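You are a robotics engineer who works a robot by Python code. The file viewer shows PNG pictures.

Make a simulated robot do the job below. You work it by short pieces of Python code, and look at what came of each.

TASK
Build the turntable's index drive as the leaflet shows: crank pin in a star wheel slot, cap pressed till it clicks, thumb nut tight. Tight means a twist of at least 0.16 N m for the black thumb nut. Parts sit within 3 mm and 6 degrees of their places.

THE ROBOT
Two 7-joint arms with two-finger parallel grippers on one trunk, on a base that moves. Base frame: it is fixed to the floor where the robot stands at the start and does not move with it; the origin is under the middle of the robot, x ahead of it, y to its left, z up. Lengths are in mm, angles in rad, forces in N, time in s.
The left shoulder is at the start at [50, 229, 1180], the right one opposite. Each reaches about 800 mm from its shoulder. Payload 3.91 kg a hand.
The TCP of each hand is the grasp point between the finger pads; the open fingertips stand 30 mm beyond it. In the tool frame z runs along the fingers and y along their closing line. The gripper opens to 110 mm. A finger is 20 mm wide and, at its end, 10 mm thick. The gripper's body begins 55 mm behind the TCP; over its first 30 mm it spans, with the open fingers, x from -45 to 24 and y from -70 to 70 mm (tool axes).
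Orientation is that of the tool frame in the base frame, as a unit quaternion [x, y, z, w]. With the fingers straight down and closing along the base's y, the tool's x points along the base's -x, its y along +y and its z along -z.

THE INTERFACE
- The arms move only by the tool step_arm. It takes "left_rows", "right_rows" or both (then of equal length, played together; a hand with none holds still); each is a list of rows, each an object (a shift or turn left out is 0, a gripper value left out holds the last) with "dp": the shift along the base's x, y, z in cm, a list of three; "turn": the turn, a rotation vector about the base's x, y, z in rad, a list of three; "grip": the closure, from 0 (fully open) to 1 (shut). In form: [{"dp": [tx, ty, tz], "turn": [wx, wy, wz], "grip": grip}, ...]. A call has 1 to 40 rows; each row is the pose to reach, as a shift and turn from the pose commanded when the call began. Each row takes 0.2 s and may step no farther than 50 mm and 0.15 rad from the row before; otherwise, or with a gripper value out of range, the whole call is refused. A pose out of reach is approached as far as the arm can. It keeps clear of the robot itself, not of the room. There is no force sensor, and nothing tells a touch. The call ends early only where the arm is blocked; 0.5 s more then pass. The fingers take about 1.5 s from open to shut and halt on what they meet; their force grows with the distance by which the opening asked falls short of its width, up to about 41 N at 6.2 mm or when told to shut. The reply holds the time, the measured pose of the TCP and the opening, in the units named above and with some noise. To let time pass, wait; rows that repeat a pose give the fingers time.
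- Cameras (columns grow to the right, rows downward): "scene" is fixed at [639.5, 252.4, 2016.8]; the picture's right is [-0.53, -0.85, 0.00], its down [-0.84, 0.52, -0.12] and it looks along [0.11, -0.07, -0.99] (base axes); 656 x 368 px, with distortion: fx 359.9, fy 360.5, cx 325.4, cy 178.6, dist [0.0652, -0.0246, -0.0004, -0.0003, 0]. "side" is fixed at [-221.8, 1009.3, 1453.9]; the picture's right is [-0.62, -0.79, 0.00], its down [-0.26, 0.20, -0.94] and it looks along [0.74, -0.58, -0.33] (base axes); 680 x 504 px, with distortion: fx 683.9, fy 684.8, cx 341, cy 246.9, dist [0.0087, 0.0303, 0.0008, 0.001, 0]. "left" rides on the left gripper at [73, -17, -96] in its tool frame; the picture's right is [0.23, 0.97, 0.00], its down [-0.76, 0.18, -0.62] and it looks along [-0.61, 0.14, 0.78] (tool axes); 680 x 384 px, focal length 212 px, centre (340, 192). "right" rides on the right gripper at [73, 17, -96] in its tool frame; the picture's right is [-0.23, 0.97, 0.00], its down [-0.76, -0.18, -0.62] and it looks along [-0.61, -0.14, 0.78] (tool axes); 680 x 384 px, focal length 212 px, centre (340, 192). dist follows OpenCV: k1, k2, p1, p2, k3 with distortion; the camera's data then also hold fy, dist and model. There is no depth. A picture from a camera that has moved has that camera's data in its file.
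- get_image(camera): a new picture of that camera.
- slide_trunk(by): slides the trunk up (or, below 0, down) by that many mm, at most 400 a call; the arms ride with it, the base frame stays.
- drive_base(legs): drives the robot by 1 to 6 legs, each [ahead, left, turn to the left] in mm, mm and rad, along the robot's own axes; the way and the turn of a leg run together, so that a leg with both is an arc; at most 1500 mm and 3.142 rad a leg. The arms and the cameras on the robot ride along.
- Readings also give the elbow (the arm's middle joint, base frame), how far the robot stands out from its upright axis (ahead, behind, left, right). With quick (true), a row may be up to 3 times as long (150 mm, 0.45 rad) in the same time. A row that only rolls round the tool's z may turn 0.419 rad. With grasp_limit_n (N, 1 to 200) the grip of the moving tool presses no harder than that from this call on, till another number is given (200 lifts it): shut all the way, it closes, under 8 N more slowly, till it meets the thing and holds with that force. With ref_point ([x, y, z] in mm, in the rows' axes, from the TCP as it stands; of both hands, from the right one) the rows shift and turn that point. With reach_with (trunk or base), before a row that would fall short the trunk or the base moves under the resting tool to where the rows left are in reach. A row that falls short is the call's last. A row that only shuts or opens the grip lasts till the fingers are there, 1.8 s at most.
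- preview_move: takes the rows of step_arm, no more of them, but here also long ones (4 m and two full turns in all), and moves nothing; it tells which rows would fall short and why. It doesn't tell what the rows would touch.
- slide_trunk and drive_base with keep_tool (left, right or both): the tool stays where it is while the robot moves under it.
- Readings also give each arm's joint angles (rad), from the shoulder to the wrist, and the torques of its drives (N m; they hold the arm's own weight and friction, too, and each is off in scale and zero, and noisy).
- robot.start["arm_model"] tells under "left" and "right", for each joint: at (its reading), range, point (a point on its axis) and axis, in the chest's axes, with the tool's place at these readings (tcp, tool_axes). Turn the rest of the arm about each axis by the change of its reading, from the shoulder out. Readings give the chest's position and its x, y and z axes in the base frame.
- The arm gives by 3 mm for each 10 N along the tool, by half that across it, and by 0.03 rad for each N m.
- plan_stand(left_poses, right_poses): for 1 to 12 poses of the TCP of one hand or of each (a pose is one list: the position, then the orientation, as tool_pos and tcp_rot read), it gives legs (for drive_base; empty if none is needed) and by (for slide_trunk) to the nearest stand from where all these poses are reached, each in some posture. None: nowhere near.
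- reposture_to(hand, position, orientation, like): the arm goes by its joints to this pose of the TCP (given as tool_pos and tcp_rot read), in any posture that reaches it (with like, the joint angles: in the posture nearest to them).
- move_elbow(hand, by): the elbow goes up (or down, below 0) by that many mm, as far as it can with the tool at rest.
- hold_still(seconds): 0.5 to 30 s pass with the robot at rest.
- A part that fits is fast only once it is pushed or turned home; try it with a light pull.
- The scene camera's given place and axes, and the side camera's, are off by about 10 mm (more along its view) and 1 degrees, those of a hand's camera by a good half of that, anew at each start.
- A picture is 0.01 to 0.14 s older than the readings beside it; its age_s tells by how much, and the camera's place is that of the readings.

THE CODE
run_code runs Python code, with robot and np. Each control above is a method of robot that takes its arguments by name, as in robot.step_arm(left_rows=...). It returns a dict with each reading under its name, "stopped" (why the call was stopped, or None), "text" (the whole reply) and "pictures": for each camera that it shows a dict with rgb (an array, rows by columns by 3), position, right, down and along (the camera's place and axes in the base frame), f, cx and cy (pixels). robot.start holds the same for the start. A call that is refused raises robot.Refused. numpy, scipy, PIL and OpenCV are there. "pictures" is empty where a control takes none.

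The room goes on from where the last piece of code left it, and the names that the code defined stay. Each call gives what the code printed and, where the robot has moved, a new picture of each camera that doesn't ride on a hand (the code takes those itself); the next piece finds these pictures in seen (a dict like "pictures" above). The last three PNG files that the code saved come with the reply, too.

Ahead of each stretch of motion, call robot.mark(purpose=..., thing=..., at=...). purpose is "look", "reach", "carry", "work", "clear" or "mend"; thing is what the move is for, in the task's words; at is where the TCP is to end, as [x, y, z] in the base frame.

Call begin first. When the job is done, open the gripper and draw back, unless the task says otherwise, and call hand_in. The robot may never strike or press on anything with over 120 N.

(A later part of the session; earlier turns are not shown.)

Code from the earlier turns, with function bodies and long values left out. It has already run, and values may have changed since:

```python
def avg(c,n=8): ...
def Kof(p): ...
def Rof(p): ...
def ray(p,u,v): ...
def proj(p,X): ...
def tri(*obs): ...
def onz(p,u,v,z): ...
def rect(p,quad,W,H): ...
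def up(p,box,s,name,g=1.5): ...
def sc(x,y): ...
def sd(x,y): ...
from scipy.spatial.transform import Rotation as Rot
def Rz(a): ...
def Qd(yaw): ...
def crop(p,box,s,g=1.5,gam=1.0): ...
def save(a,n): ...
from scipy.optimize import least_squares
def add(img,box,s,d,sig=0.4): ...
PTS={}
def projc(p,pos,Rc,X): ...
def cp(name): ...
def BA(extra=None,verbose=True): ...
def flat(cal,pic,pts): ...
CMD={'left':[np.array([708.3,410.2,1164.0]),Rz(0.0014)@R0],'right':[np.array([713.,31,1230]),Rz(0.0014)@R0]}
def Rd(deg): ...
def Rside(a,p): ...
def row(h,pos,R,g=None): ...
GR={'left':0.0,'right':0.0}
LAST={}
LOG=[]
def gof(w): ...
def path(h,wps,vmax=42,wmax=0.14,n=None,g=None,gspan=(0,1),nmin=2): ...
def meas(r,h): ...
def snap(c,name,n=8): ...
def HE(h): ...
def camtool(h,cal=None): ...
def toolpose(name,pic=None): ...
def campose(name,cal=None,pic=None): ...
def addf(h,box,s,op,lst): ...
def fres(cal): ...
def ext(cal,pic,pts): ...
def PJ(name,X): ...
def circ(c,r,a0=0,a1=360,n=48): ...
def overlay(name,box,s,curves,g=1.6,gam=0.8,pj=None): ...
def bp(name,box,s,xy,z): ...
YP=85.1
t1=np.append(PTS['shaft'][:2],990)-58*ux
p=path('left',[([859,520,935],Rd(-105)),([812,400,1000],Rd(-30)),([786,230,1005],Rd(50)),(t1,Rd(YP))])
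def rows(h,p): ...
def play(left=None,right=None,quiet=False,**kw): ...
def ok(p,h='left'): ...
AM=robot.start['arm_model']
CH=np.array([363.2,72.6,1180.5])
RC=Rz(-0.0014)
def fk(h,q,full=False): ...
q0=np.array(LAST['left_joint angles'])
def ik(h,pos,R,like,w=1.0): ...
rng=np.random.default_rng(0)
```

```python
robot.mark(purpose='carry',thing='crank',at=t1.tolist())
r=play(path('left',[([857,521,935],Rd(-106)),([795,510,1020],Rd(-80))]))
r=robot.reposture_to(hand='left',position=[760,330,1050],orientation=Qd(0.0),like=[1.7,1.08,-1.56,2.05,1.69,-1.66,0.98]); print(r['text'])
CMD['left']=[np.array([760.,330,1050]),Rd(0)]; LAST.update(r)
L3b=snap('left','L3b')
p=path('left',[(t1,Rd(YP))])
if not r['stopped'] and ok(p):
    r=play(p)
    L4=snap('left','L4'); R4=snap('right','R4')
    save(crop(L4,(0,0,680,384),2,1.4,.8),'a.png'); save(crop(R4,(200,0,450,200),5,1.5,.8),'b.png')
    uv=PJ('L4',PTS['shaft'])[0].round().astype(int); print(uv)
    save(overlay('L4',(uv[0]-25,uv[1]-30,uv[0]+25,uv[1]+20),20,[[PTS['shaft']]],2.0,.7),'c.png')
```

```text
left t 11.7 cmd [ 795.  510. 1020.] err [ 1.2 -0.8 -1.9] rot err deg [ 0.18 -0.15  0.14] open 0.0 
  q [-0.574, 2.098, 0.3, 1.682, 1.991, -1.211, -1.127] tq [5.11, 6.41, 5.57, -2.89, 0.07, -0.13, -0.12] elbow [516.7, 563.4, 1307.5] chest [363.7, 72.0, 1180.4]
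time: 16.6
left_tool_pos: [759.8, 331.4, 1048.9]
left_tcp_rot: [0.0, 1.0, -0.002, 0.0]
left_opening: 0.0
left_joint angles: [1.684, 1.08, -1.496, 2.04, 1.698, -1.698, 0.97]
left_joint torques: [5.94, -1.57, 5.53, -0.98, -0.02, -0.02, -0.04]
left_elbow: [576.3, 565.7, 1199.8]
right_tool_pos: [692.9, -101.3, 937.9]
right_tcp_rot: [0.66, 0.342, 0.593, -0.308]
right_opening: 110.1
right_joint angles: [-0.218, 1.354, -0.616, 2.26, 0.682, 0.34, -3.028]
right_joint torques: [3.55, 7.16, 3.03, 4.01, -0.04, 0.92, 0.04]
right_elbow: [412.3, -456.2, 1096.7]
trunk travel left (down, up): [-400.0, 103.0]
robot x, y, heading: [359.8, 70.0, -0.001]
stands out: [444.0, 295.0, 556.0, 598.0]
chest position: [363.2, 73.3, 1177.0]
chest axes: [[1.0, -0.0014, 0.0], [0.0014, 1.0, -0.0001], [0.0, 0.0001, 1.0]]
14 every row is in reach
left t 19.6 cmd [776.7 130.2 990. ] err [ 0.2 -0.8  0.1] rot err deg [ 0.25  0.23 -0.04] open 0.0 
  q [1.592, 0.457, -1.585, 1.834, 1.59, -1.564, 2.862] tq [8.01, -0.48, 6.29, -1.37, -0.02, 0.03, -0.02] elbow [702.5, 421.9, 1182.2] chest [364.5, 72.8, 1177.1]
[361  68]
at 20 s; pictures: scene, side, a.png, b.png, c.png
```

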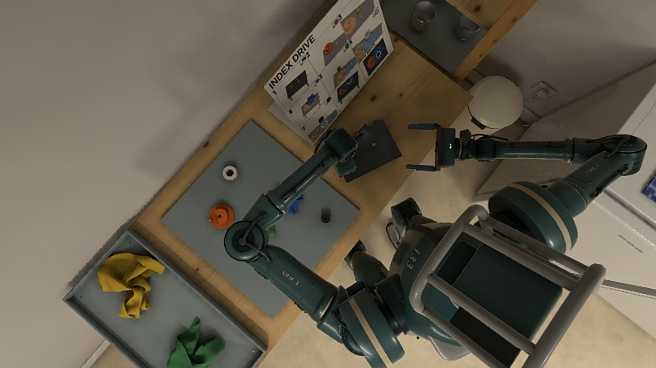

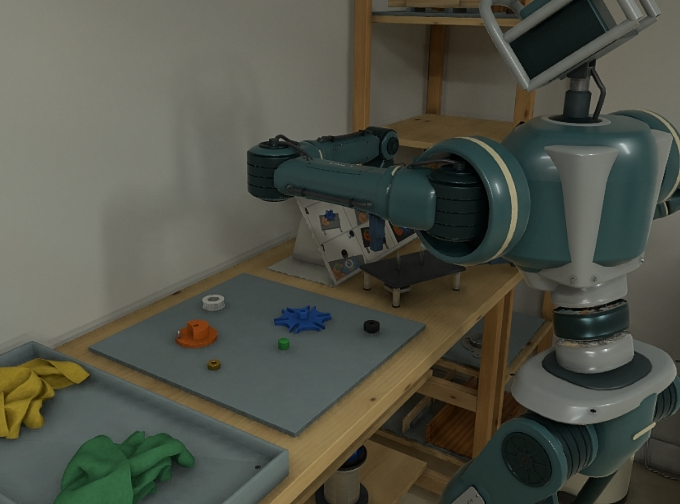

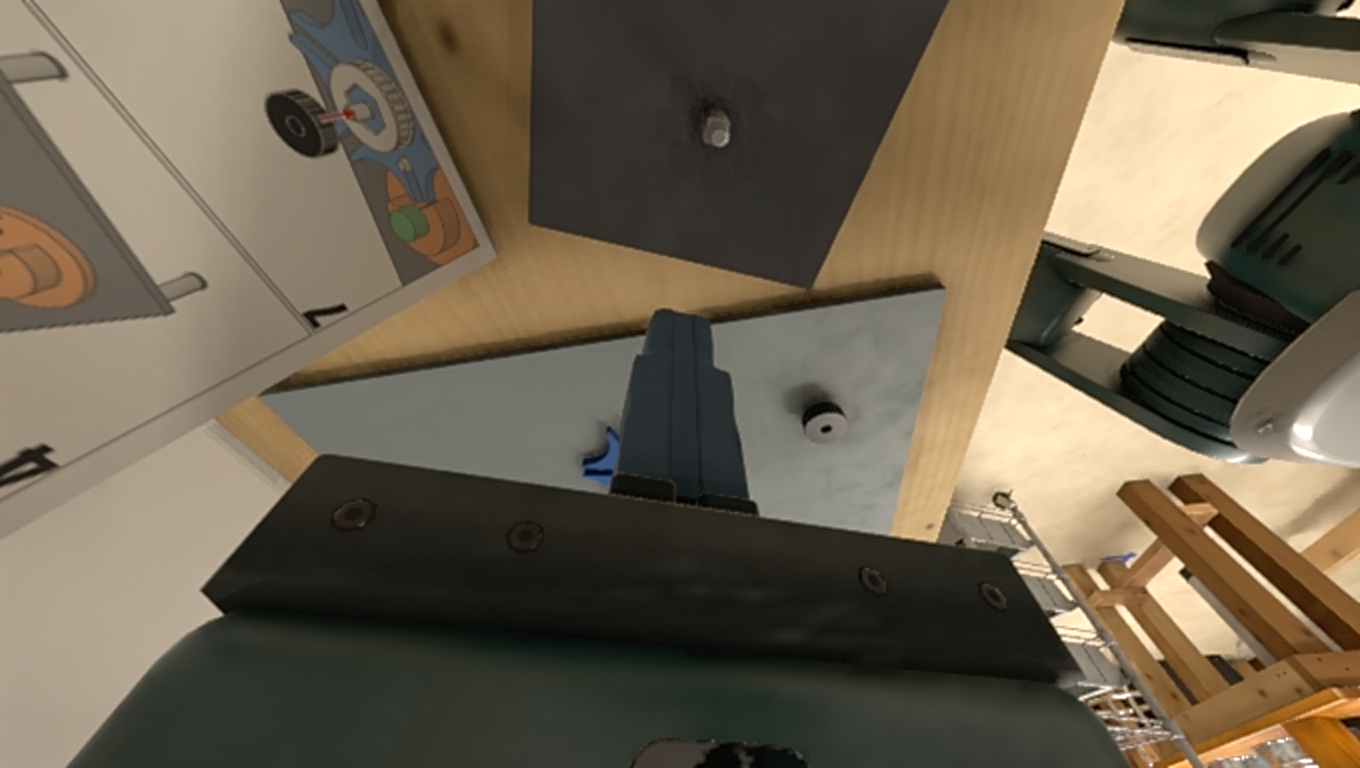

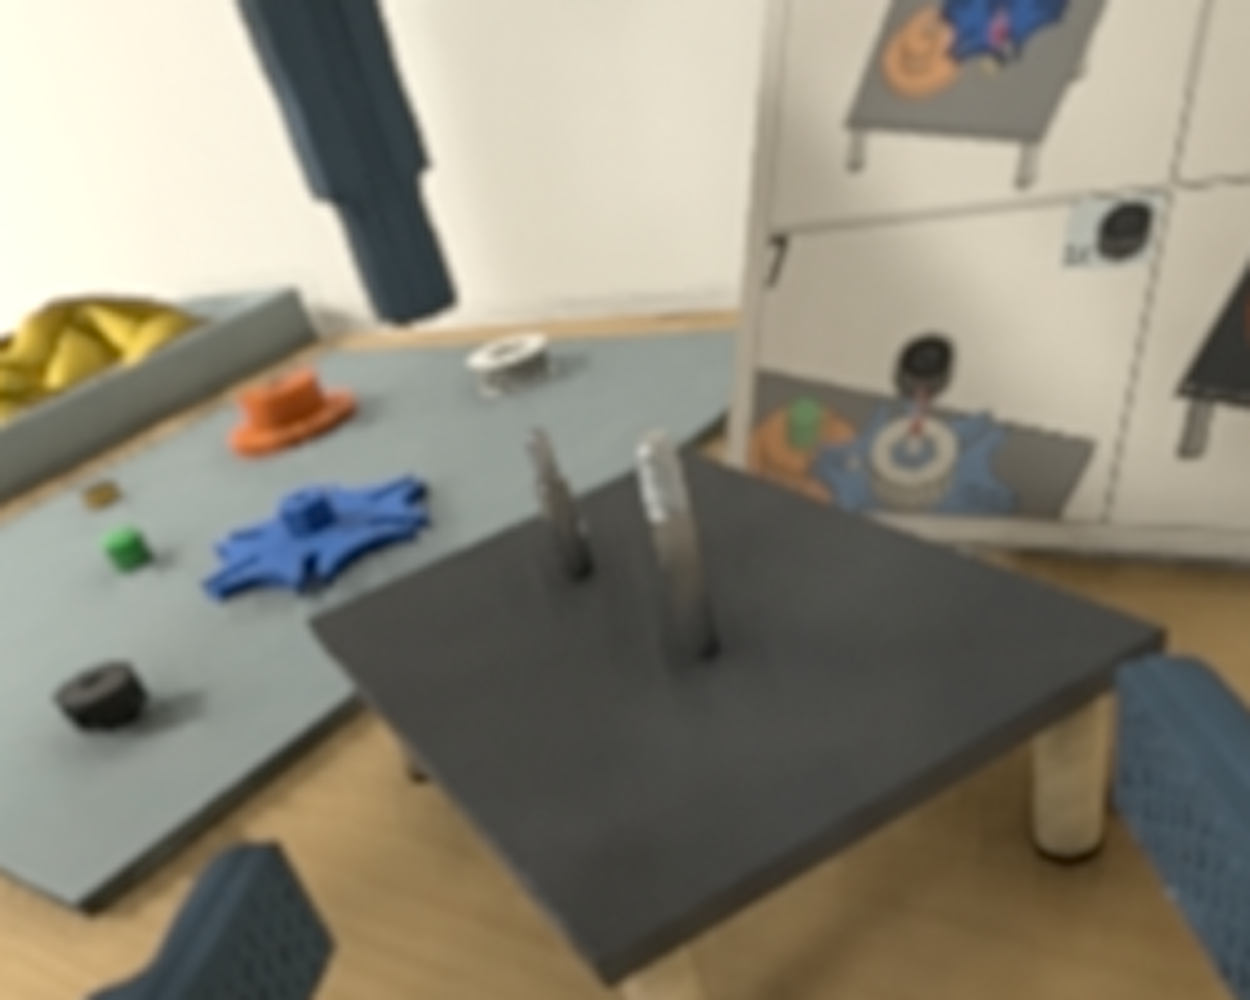

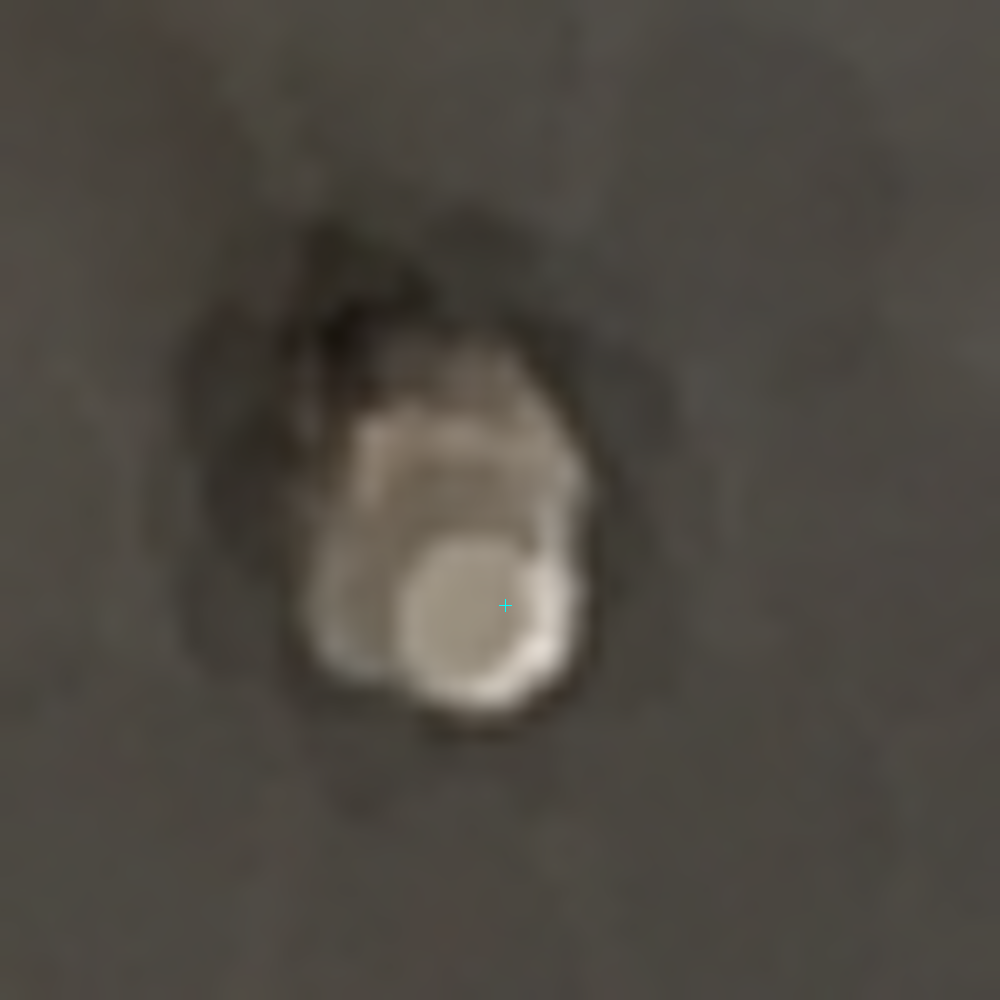

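```python
S1=snap('scene','S1',12); D1=snap('side','D1',12)
save(np.hstack([crop(S1,(195,190,245,240),12,1.5),crop(D1,(170,308,222,358),12,1.5)]),'a.png')
save(crop(L3b,(0,0,680,384),2,1.4,.8),'b.png')
save(crop(L4,(240,80,490,230),5,1.5,.8),'c.png')
```

```text
at 20 s; pictures: a.png, b.png, c.png
```

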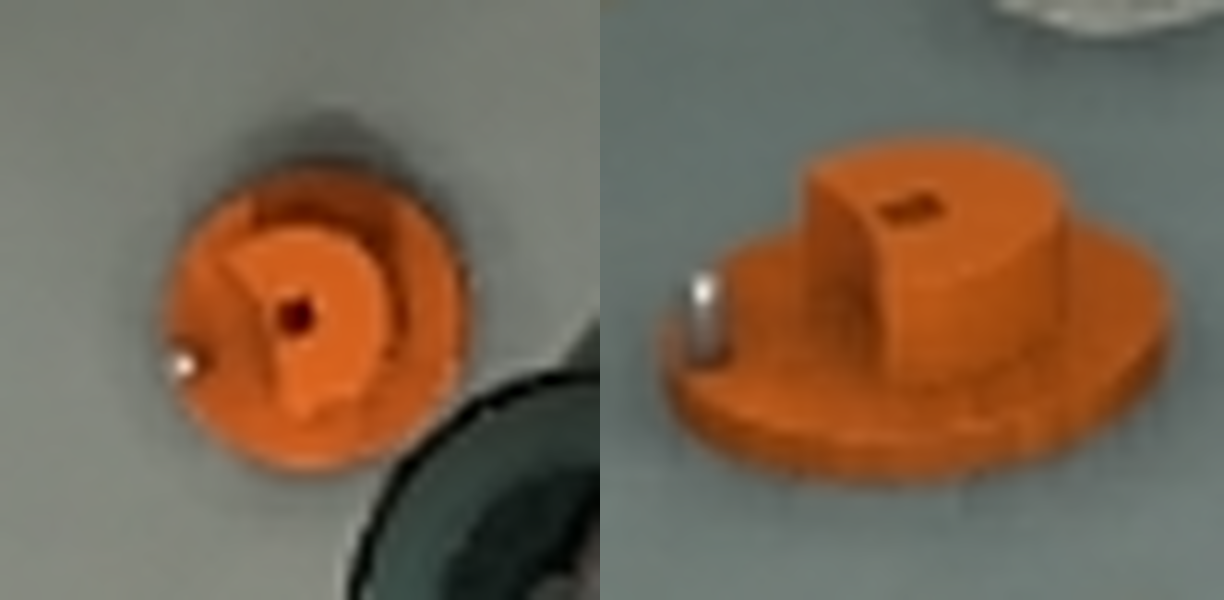

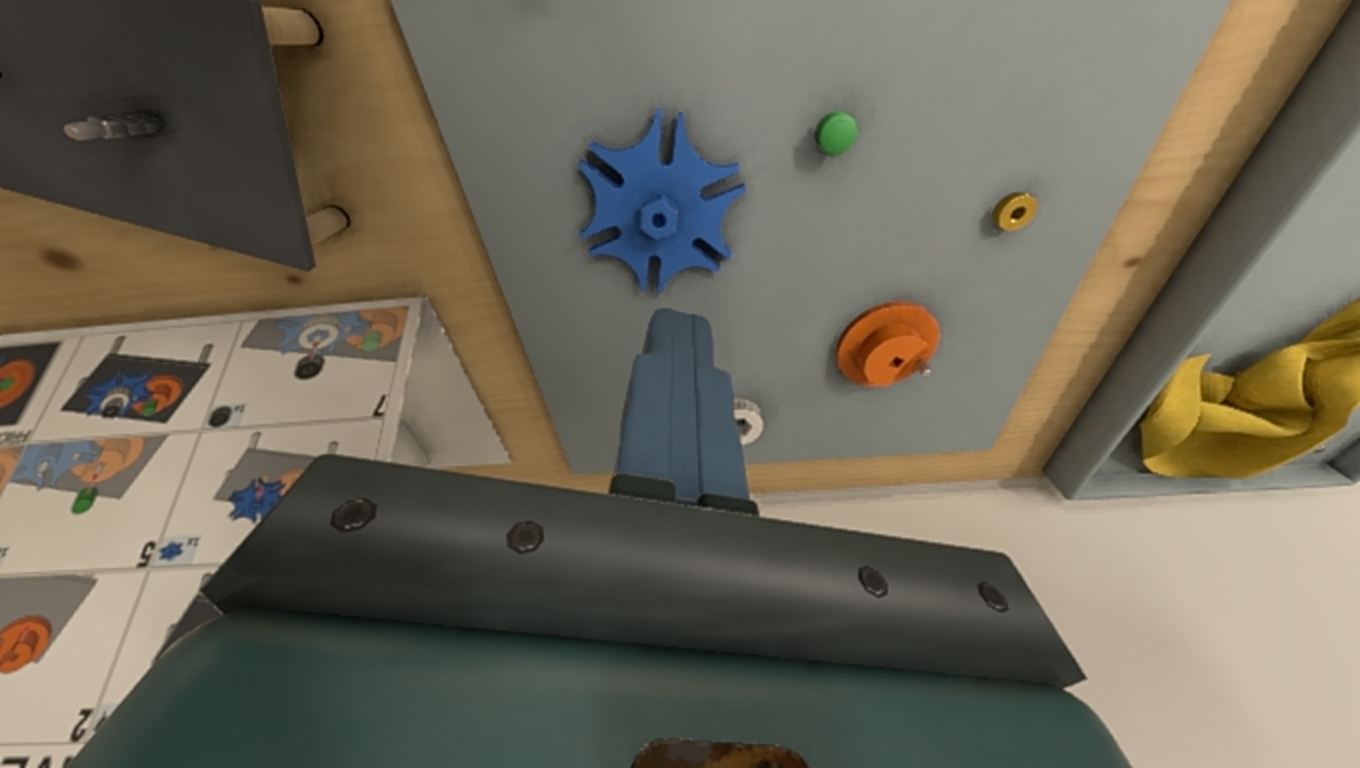

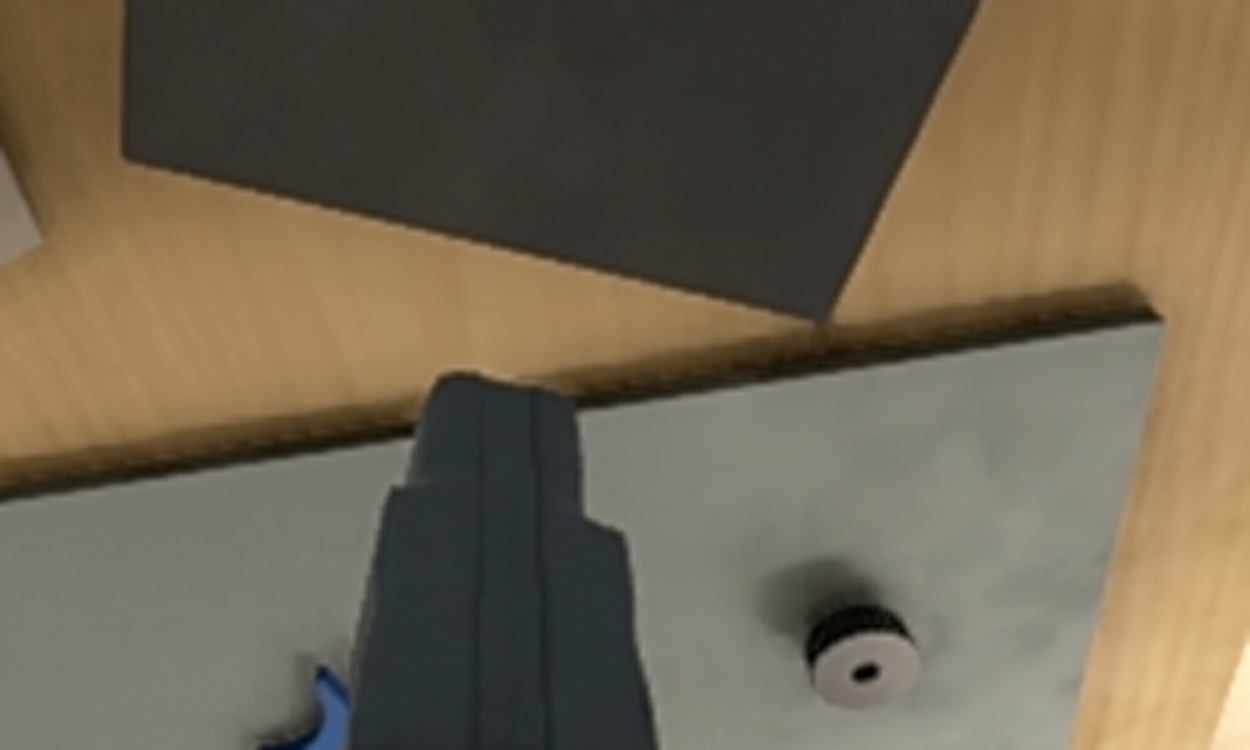

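```python
save(crop(L3b,(280,45,530,205),5,1.5,.85),'a.png')
save(crop(L3b,(20,0,190,150),7,1.8,.75),'b.png')
```

```text
at 20 s; pictures: a.png, b.png
```

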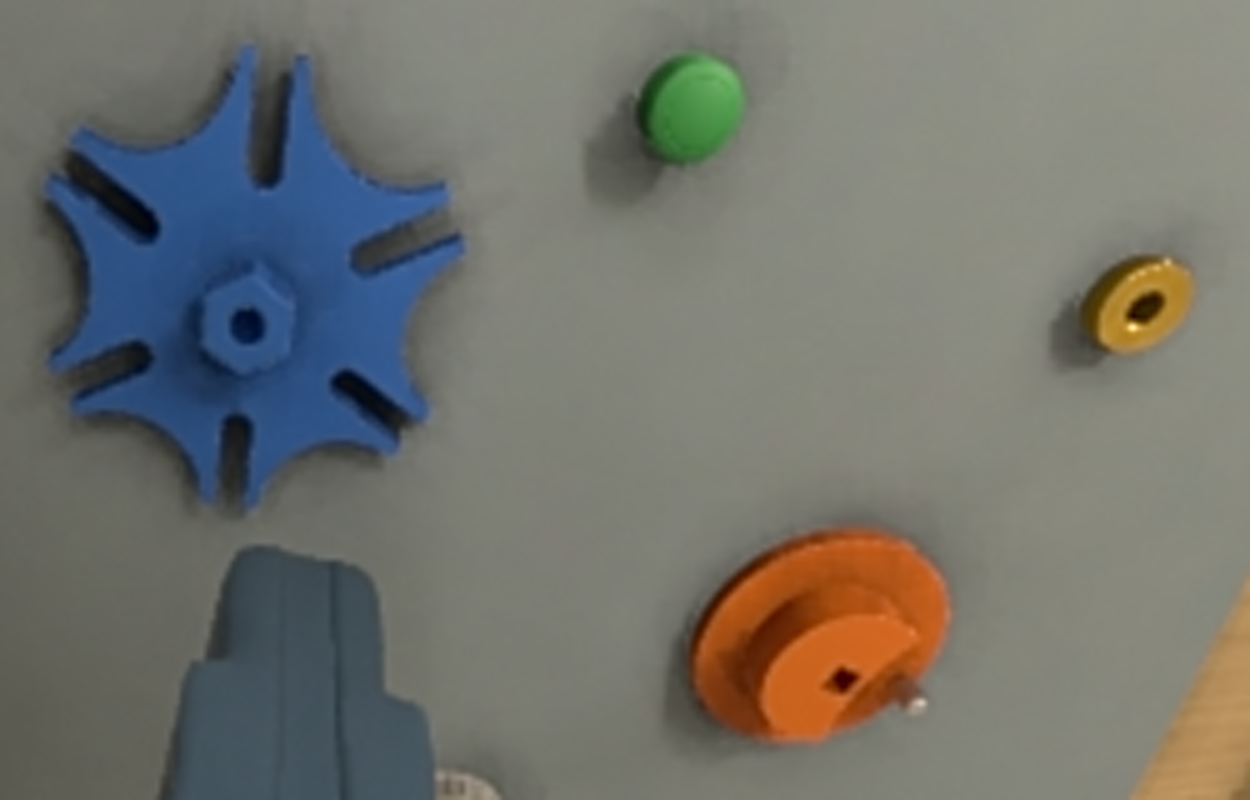

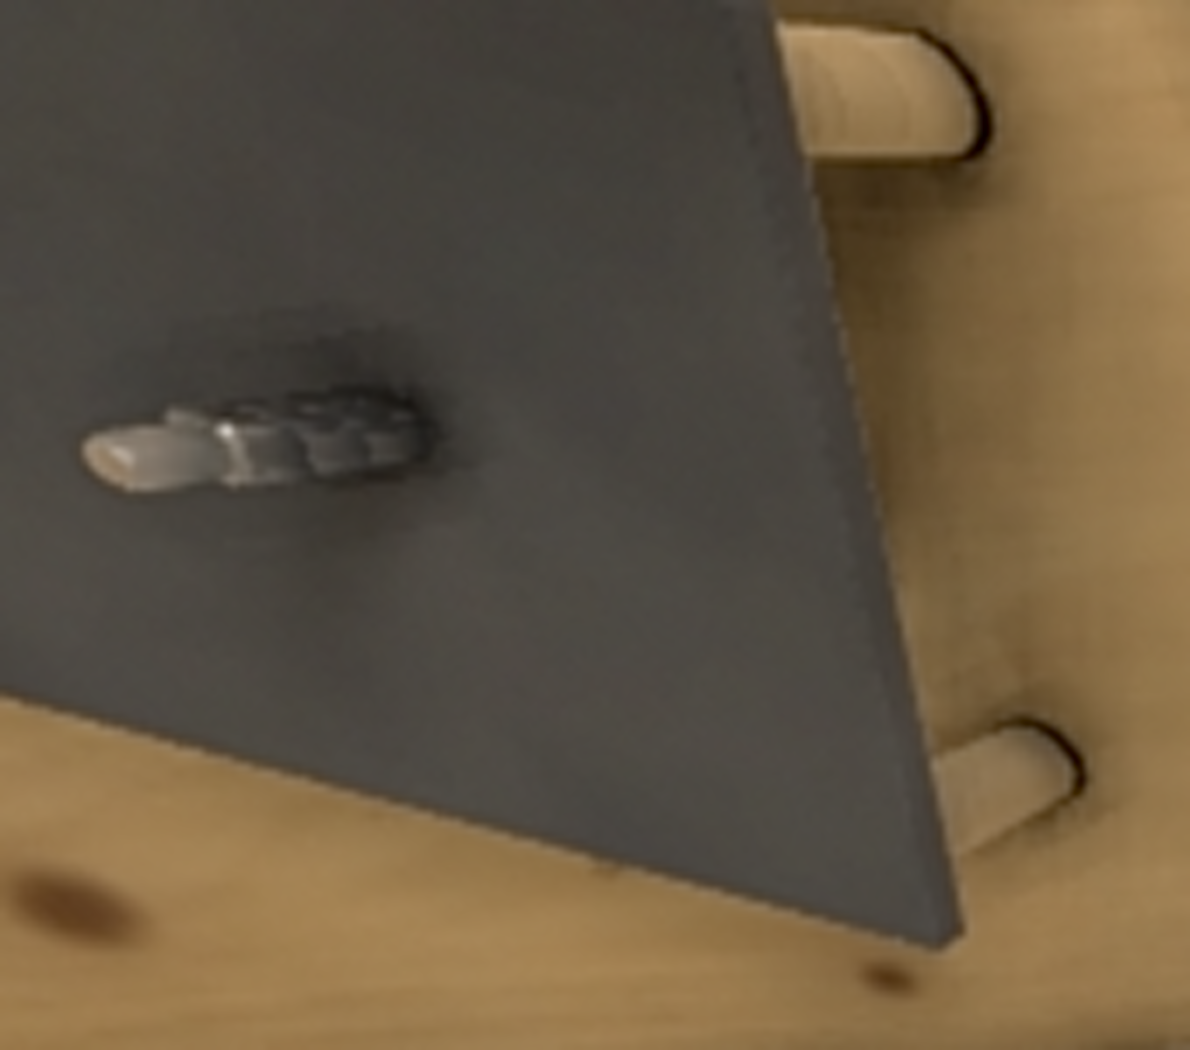

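```python
add('L3b',(280,45),5,dict(star=(247,326),green=(697,110),brass=(1146,307),crankB=(842,681),pinB=(917,705)),0.3)
add('L3b',(20,0),7,dict(shaft=(103,459),c1=(940,953),k1=(888,979),k2=(75,907)),0.4)
add('L4',(240,80),5,dict(c1=(122,158),c2=(823,324),m2=(1166,318),nut=(866,672)),0.3)
add('L4',(336,38),20,dict(shaft=(472,610)),0.2)
add('L4',(0,0),2,dict(k1=(446,35),m1=(261,396)),0.8)
add('L3',(230,90),6,dict(crank=(647,542),pin=(729,243)),0.6)
add('S0',(195,190),12,dict(crankB=(296,316),pinB=(182,364)))
add('D0',(170,308),12,dict(crankB=(912-600,209),pinB=(706-600,278)))
BA(ext)
v=PTS['pinB']-PTS['crankB']; ang=np.degrees(np.arctan2(v[1],v[0])); print(ang,np.hypot(*v[:2]))
cB=PTS['crankB']
p=path('left',[([815,400,985],Rd(83)),([cB[0],cB[1],925],Rd(ang))],g=gof(68),gspan=(0,.8))
if ok(p):
    robot.mark(purpose='mend',thing='crank',at=[cB[0],cB[1],925])
    r=play(p); L5=snap('left','L5')
    save(overlay('L5',(230,80,450,260),6,[circ(cB,23),circ([cB[0],cB[1],867],37.5),circ(PTS['pinB'],3),[cB]]),'a.png')
```

```text
scene [-0.4 -2.4 27.8] [-0.24 -0.04 -0.75] +- [5.  5.3 1.9] [0.27 0.25 0.1 ]
side [ 2.3  3.  21.5] [-0.72  0.16 -0.48] +- [3.2 3.4 2.2] [0.14 0.13 0.1 ]
left [ 1.  -4.3  0.7] [-0.3   0.28 -0.47] +- [0.4 0.4 0.5] [0.14 0.1  0.1 ]
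right [ 1.6 -1.1  3.5] [-0.09  0.11 -0.2 ] +- [0.4 0.4 0.5] [0.12 0.1  0.11]
brass [715.1 538.9 866.6] +- [0.6 0.6 0.7]
c1 [840.8 120.5 901.8] +- [0.5 0.5 0.6]
c2 [714.  132.  901.6] +- [0.5 0.5 0.6]
c3 [697.9 -55.8 901.5] +- [0.6 0.7 0.7]
c4 [824.7 -66.4 901.5] +- [0.7 0.7 0.7]
crank [859.7 522.4 884.2] +- [0.5 0.5 0.7]
crankB [827.5 514.4 883.9] +- [0.7 0.7 0.9]
green [701.9 407.7 871.5] +- [0.5 0.5 0.8]
k1 [885.8  65.2 848.6] +- [0.7 0.6 0.9]
k2 [908.1 -93.2 848.6] +- [0.9 0.8 0.9]
k3 [ 871.9 -174.3  848.8] +- [1.3 0.8 1. ]
k4 [1055.3  448.3  848.8] +- [1.4 1.  1. ]
m1 [1049.   287.5  856.5] +- [1.2 0.9 0.9]
m2 [618.6 138.4 856.8] +- [0.7 0.7 0.8]
m3 [483.7 531.5 855.8] +- [1.2 1.3 0.9]
m4 [917.2 678.6 856.1] +- [1.7 1.2 1. ]
nut [656.3 242.7 874.2] +- [0.6 0.7 0.7]
pin [869.5 552.3 879.5] +- [0.5 0.5 0.8]
pinB [832.7 545.5 879.5] +- [0.8 0.7 0.9]
post [766.6   9.  949. ] +- [0.6 0.6 0.6]
shaft [772.   72.3 939.4] +- [0.5 0.5 0.6]
star [769.1 319.9 879. ] +- [0.5 0.5 0.8]
white [929.9 425.  874. ] +- [0.8 0.7 0.9]
S0 rms 0.28 [('post', [0.6, -1.1])] [0. 0. 0.]
D0 rms 0.2 [] [0. 0. 0.]
L1 rms 0.35 [] [ 0.4 -0.5 -0.2]
R1 rms 0.29 [] [ 0.1  0.8 -0.3]
L2 rms 0.38 [] [0.4 0.5 0.1]
R2 rms 0.31 [] [-0.6 -0.5 -0. ]
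L3b rms 0.18 [] [0.  0.2 0.2]
L4 rms 0.12 [] [-0.4 -0.3  0.4]
L3 rms 0.16 [] [-0.  -0.1 -0. ]
80.47120183538469 31.5344928124218
12 every row is in reach
left t 22.4 cmd [827.5 514.4 925. ] err [ 1.   0.1 -0.3] rot err deg [ 0.16 -0.01 -0.13] open 68.2 
  q [1.438, 1.21, -1.611, 1.511, 1.532, -1.407, 1.707] tq [6.61, 0.77, 6.37, -0.39, -0.09, 0.01, 0.01] elbow [543.9, 583.8, 1168.3] chest [363.0, 72.0, 1182.4]
at 22 s; pictures: scene, side, a.png
```

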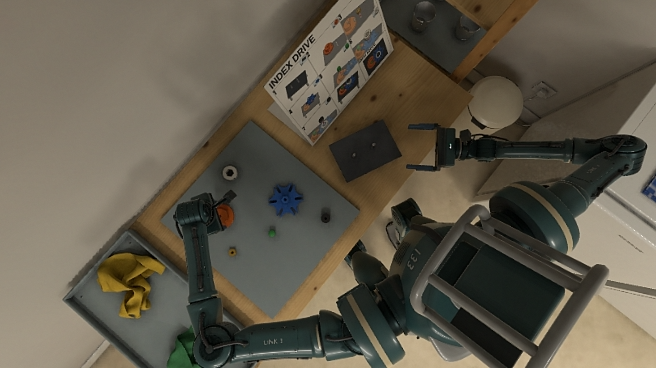

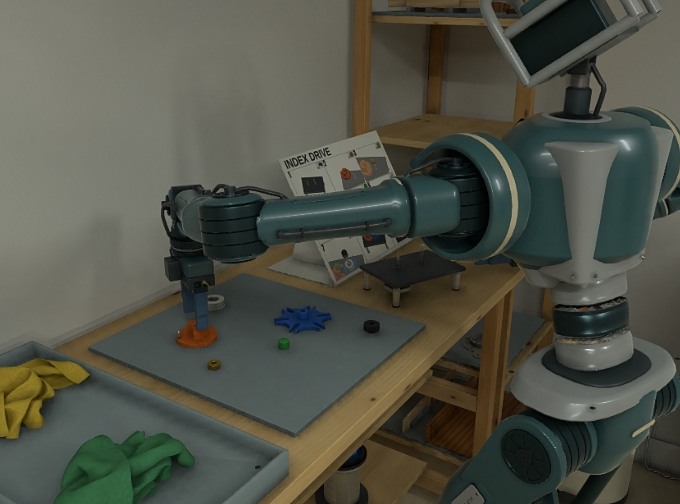

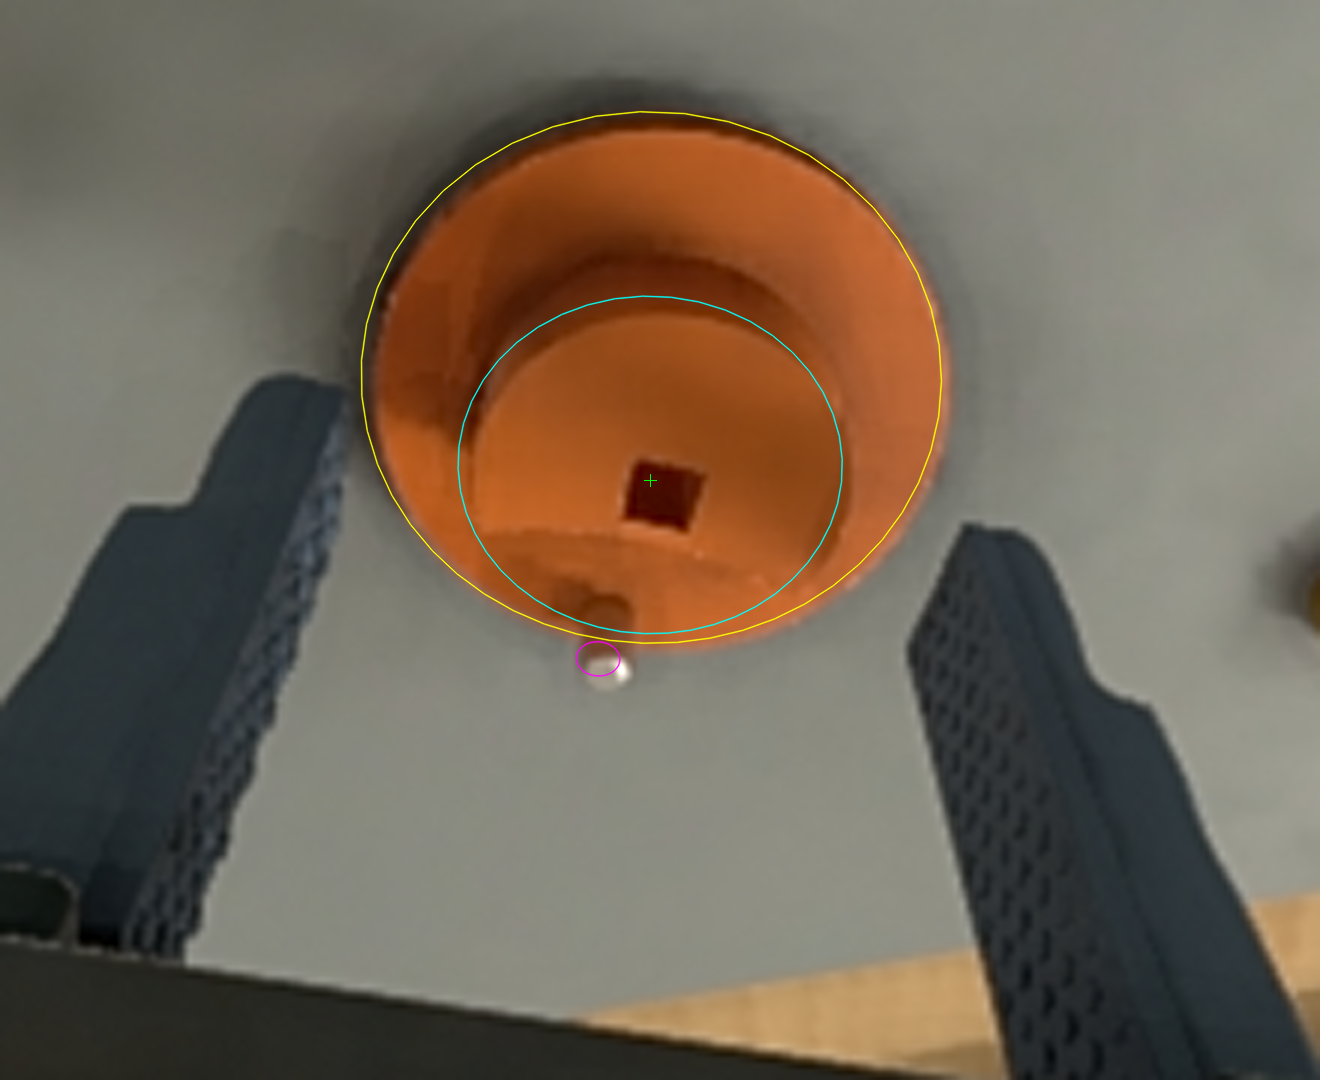

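```python
B=(230,80)
h_=bp('L5',B,6,(664,496),884.1); p_=bp('L5',B,6,(607,672),879.5); v=p_-h_; ang=np.degrees(np.arctan2(v[1],v[0])); print(h_,ang,np.hypot(*v[:2]))
Rg=Rd(ang); g0=np.array([h_[0],h_[1],898.6])
robot.mark(purpose='mend',thing='crank',at=g0.tolist())
p=path('left',[(g0+[0,0,14],Rg),(g0,Rg)],vmax=12,g=gof(58))
p+=[(g0,Rg,None),(g0,Rg,1.0),(g0,Rg,1.0)]
r=play(p); L6=snap('left','L6')
r=play([(q[0],q[1],1.0) for q in path('left',[(g0+[0,0,30],Rg)],vmax=12)]); L7=snap('left','L7')
save(np.hstack([crop(L6,(260,90,420,250),4,1.5,.8),crop(L7,(260,90,420,250),4,1.5,.8)]),'a.png')
```

```text
[825.61742707 516.33558905 884.1       ] 79.78391590475701 32.00442217405246
left t 24.4 cmd [825.6 516.3 898.6] err [1.7 0.4 0.3] rot err deg [ 0.07 -0.09 -0.08] open 45.8 
  q [1.388, 1.204, -1.62, 1.494, 1.518, -1.346, 1.691] tq [6.37, 0.56, 6.53, -0.89, 0.11, -0.08, -0.08] elbow [539.7, 582.3, 1157.1] chest [363.1, 72.0, 1182.4]
left t 25.5 cmd [825.6 516.3 928.6] err [-1.7  1.9  1. ] rot err deg [ 0.07 -0.09 -0.08] open 45.8 
  q [1.431, 1.225, -1.587, 1.524, 1.527, -1.422, 1.696] tq [6.58, 0.08, 6.61, -1.1, 0.03, -0.08, -0.11] elbow [536.0, 585.7, 1168.9] chest [363.0, 72.0, 1182.4]
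at 26 s; pictures: scene, side, a.png
```

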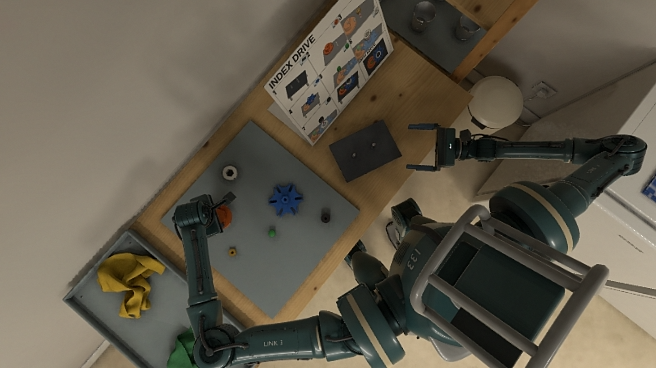

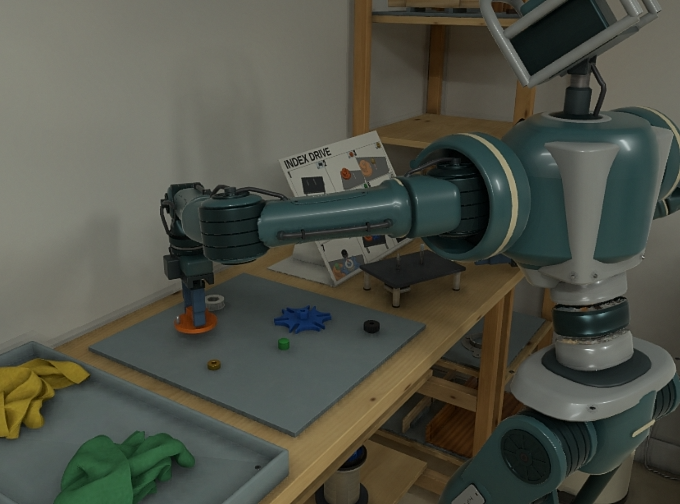

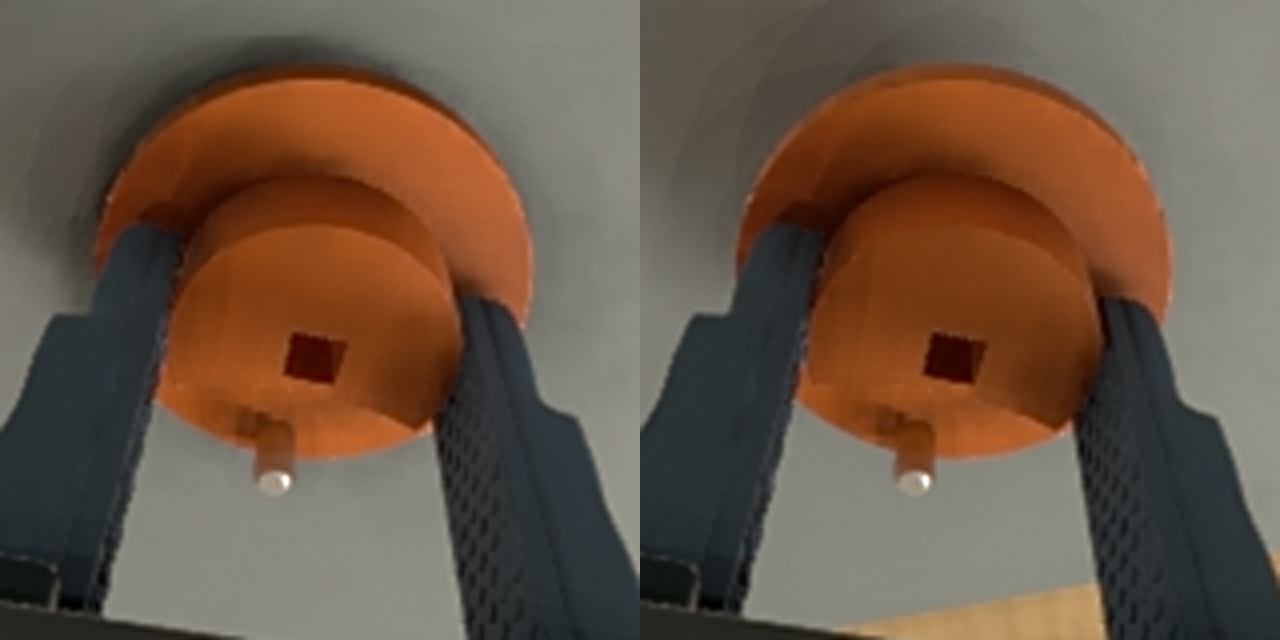

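```python
def hold(p,g=1.0): return [(q[0],q[1],g) for q in p]
sh=PTS['shaft']; t1=np.array([sh[0],sh[1],988.]); YP=-94.9
p=hold(path('left',[([815,470,975],Rd(60)),([790,300,1005],Rd(-10)),([775,130,1000],Rd(-80)),(t1,Rd(YP))],vmax=36))
if ok(p):
    robot.mark(purpose='carry',thing='crank',at=[sh[0],sh[1],944])
    r=play(p); L8=snap('left','L8'); R8=snap('right','R8')
    pl=[PTS[k] for k in('c1','c2','c3','c4','c1')]
    save(overlay('L8',(150,0,530,260),3,[pl,[PTS['post']],[PTS['shaft']]]),'a.png')
    save(overlay('R8',(230,10,450,200),6,[pl,[PTS['post']],[PTS['shaft']],circ(t1-[0,0,42.3],37.5)]),'b.png')
```

```text
24 every row is in reach
left t 30.7 cmd [772.   72.3 988. ] err [ 1.3 -2.1 -0.5] rot err deg [-0.08  0.08 -0.04] open 45.8 
  q [1.569, 0.274, -1.583, 1.723, 1.569, -1.559, -0.206] tq [9.13, -0.52, 6.53, -0.59, 0.04, -0.1, -0.02] elbow [717.9, 363.9, 1180.2] chest [363.0, 71.9, 1182.1]
at 31 s; pictures: scene, side, a.png, b.png
```

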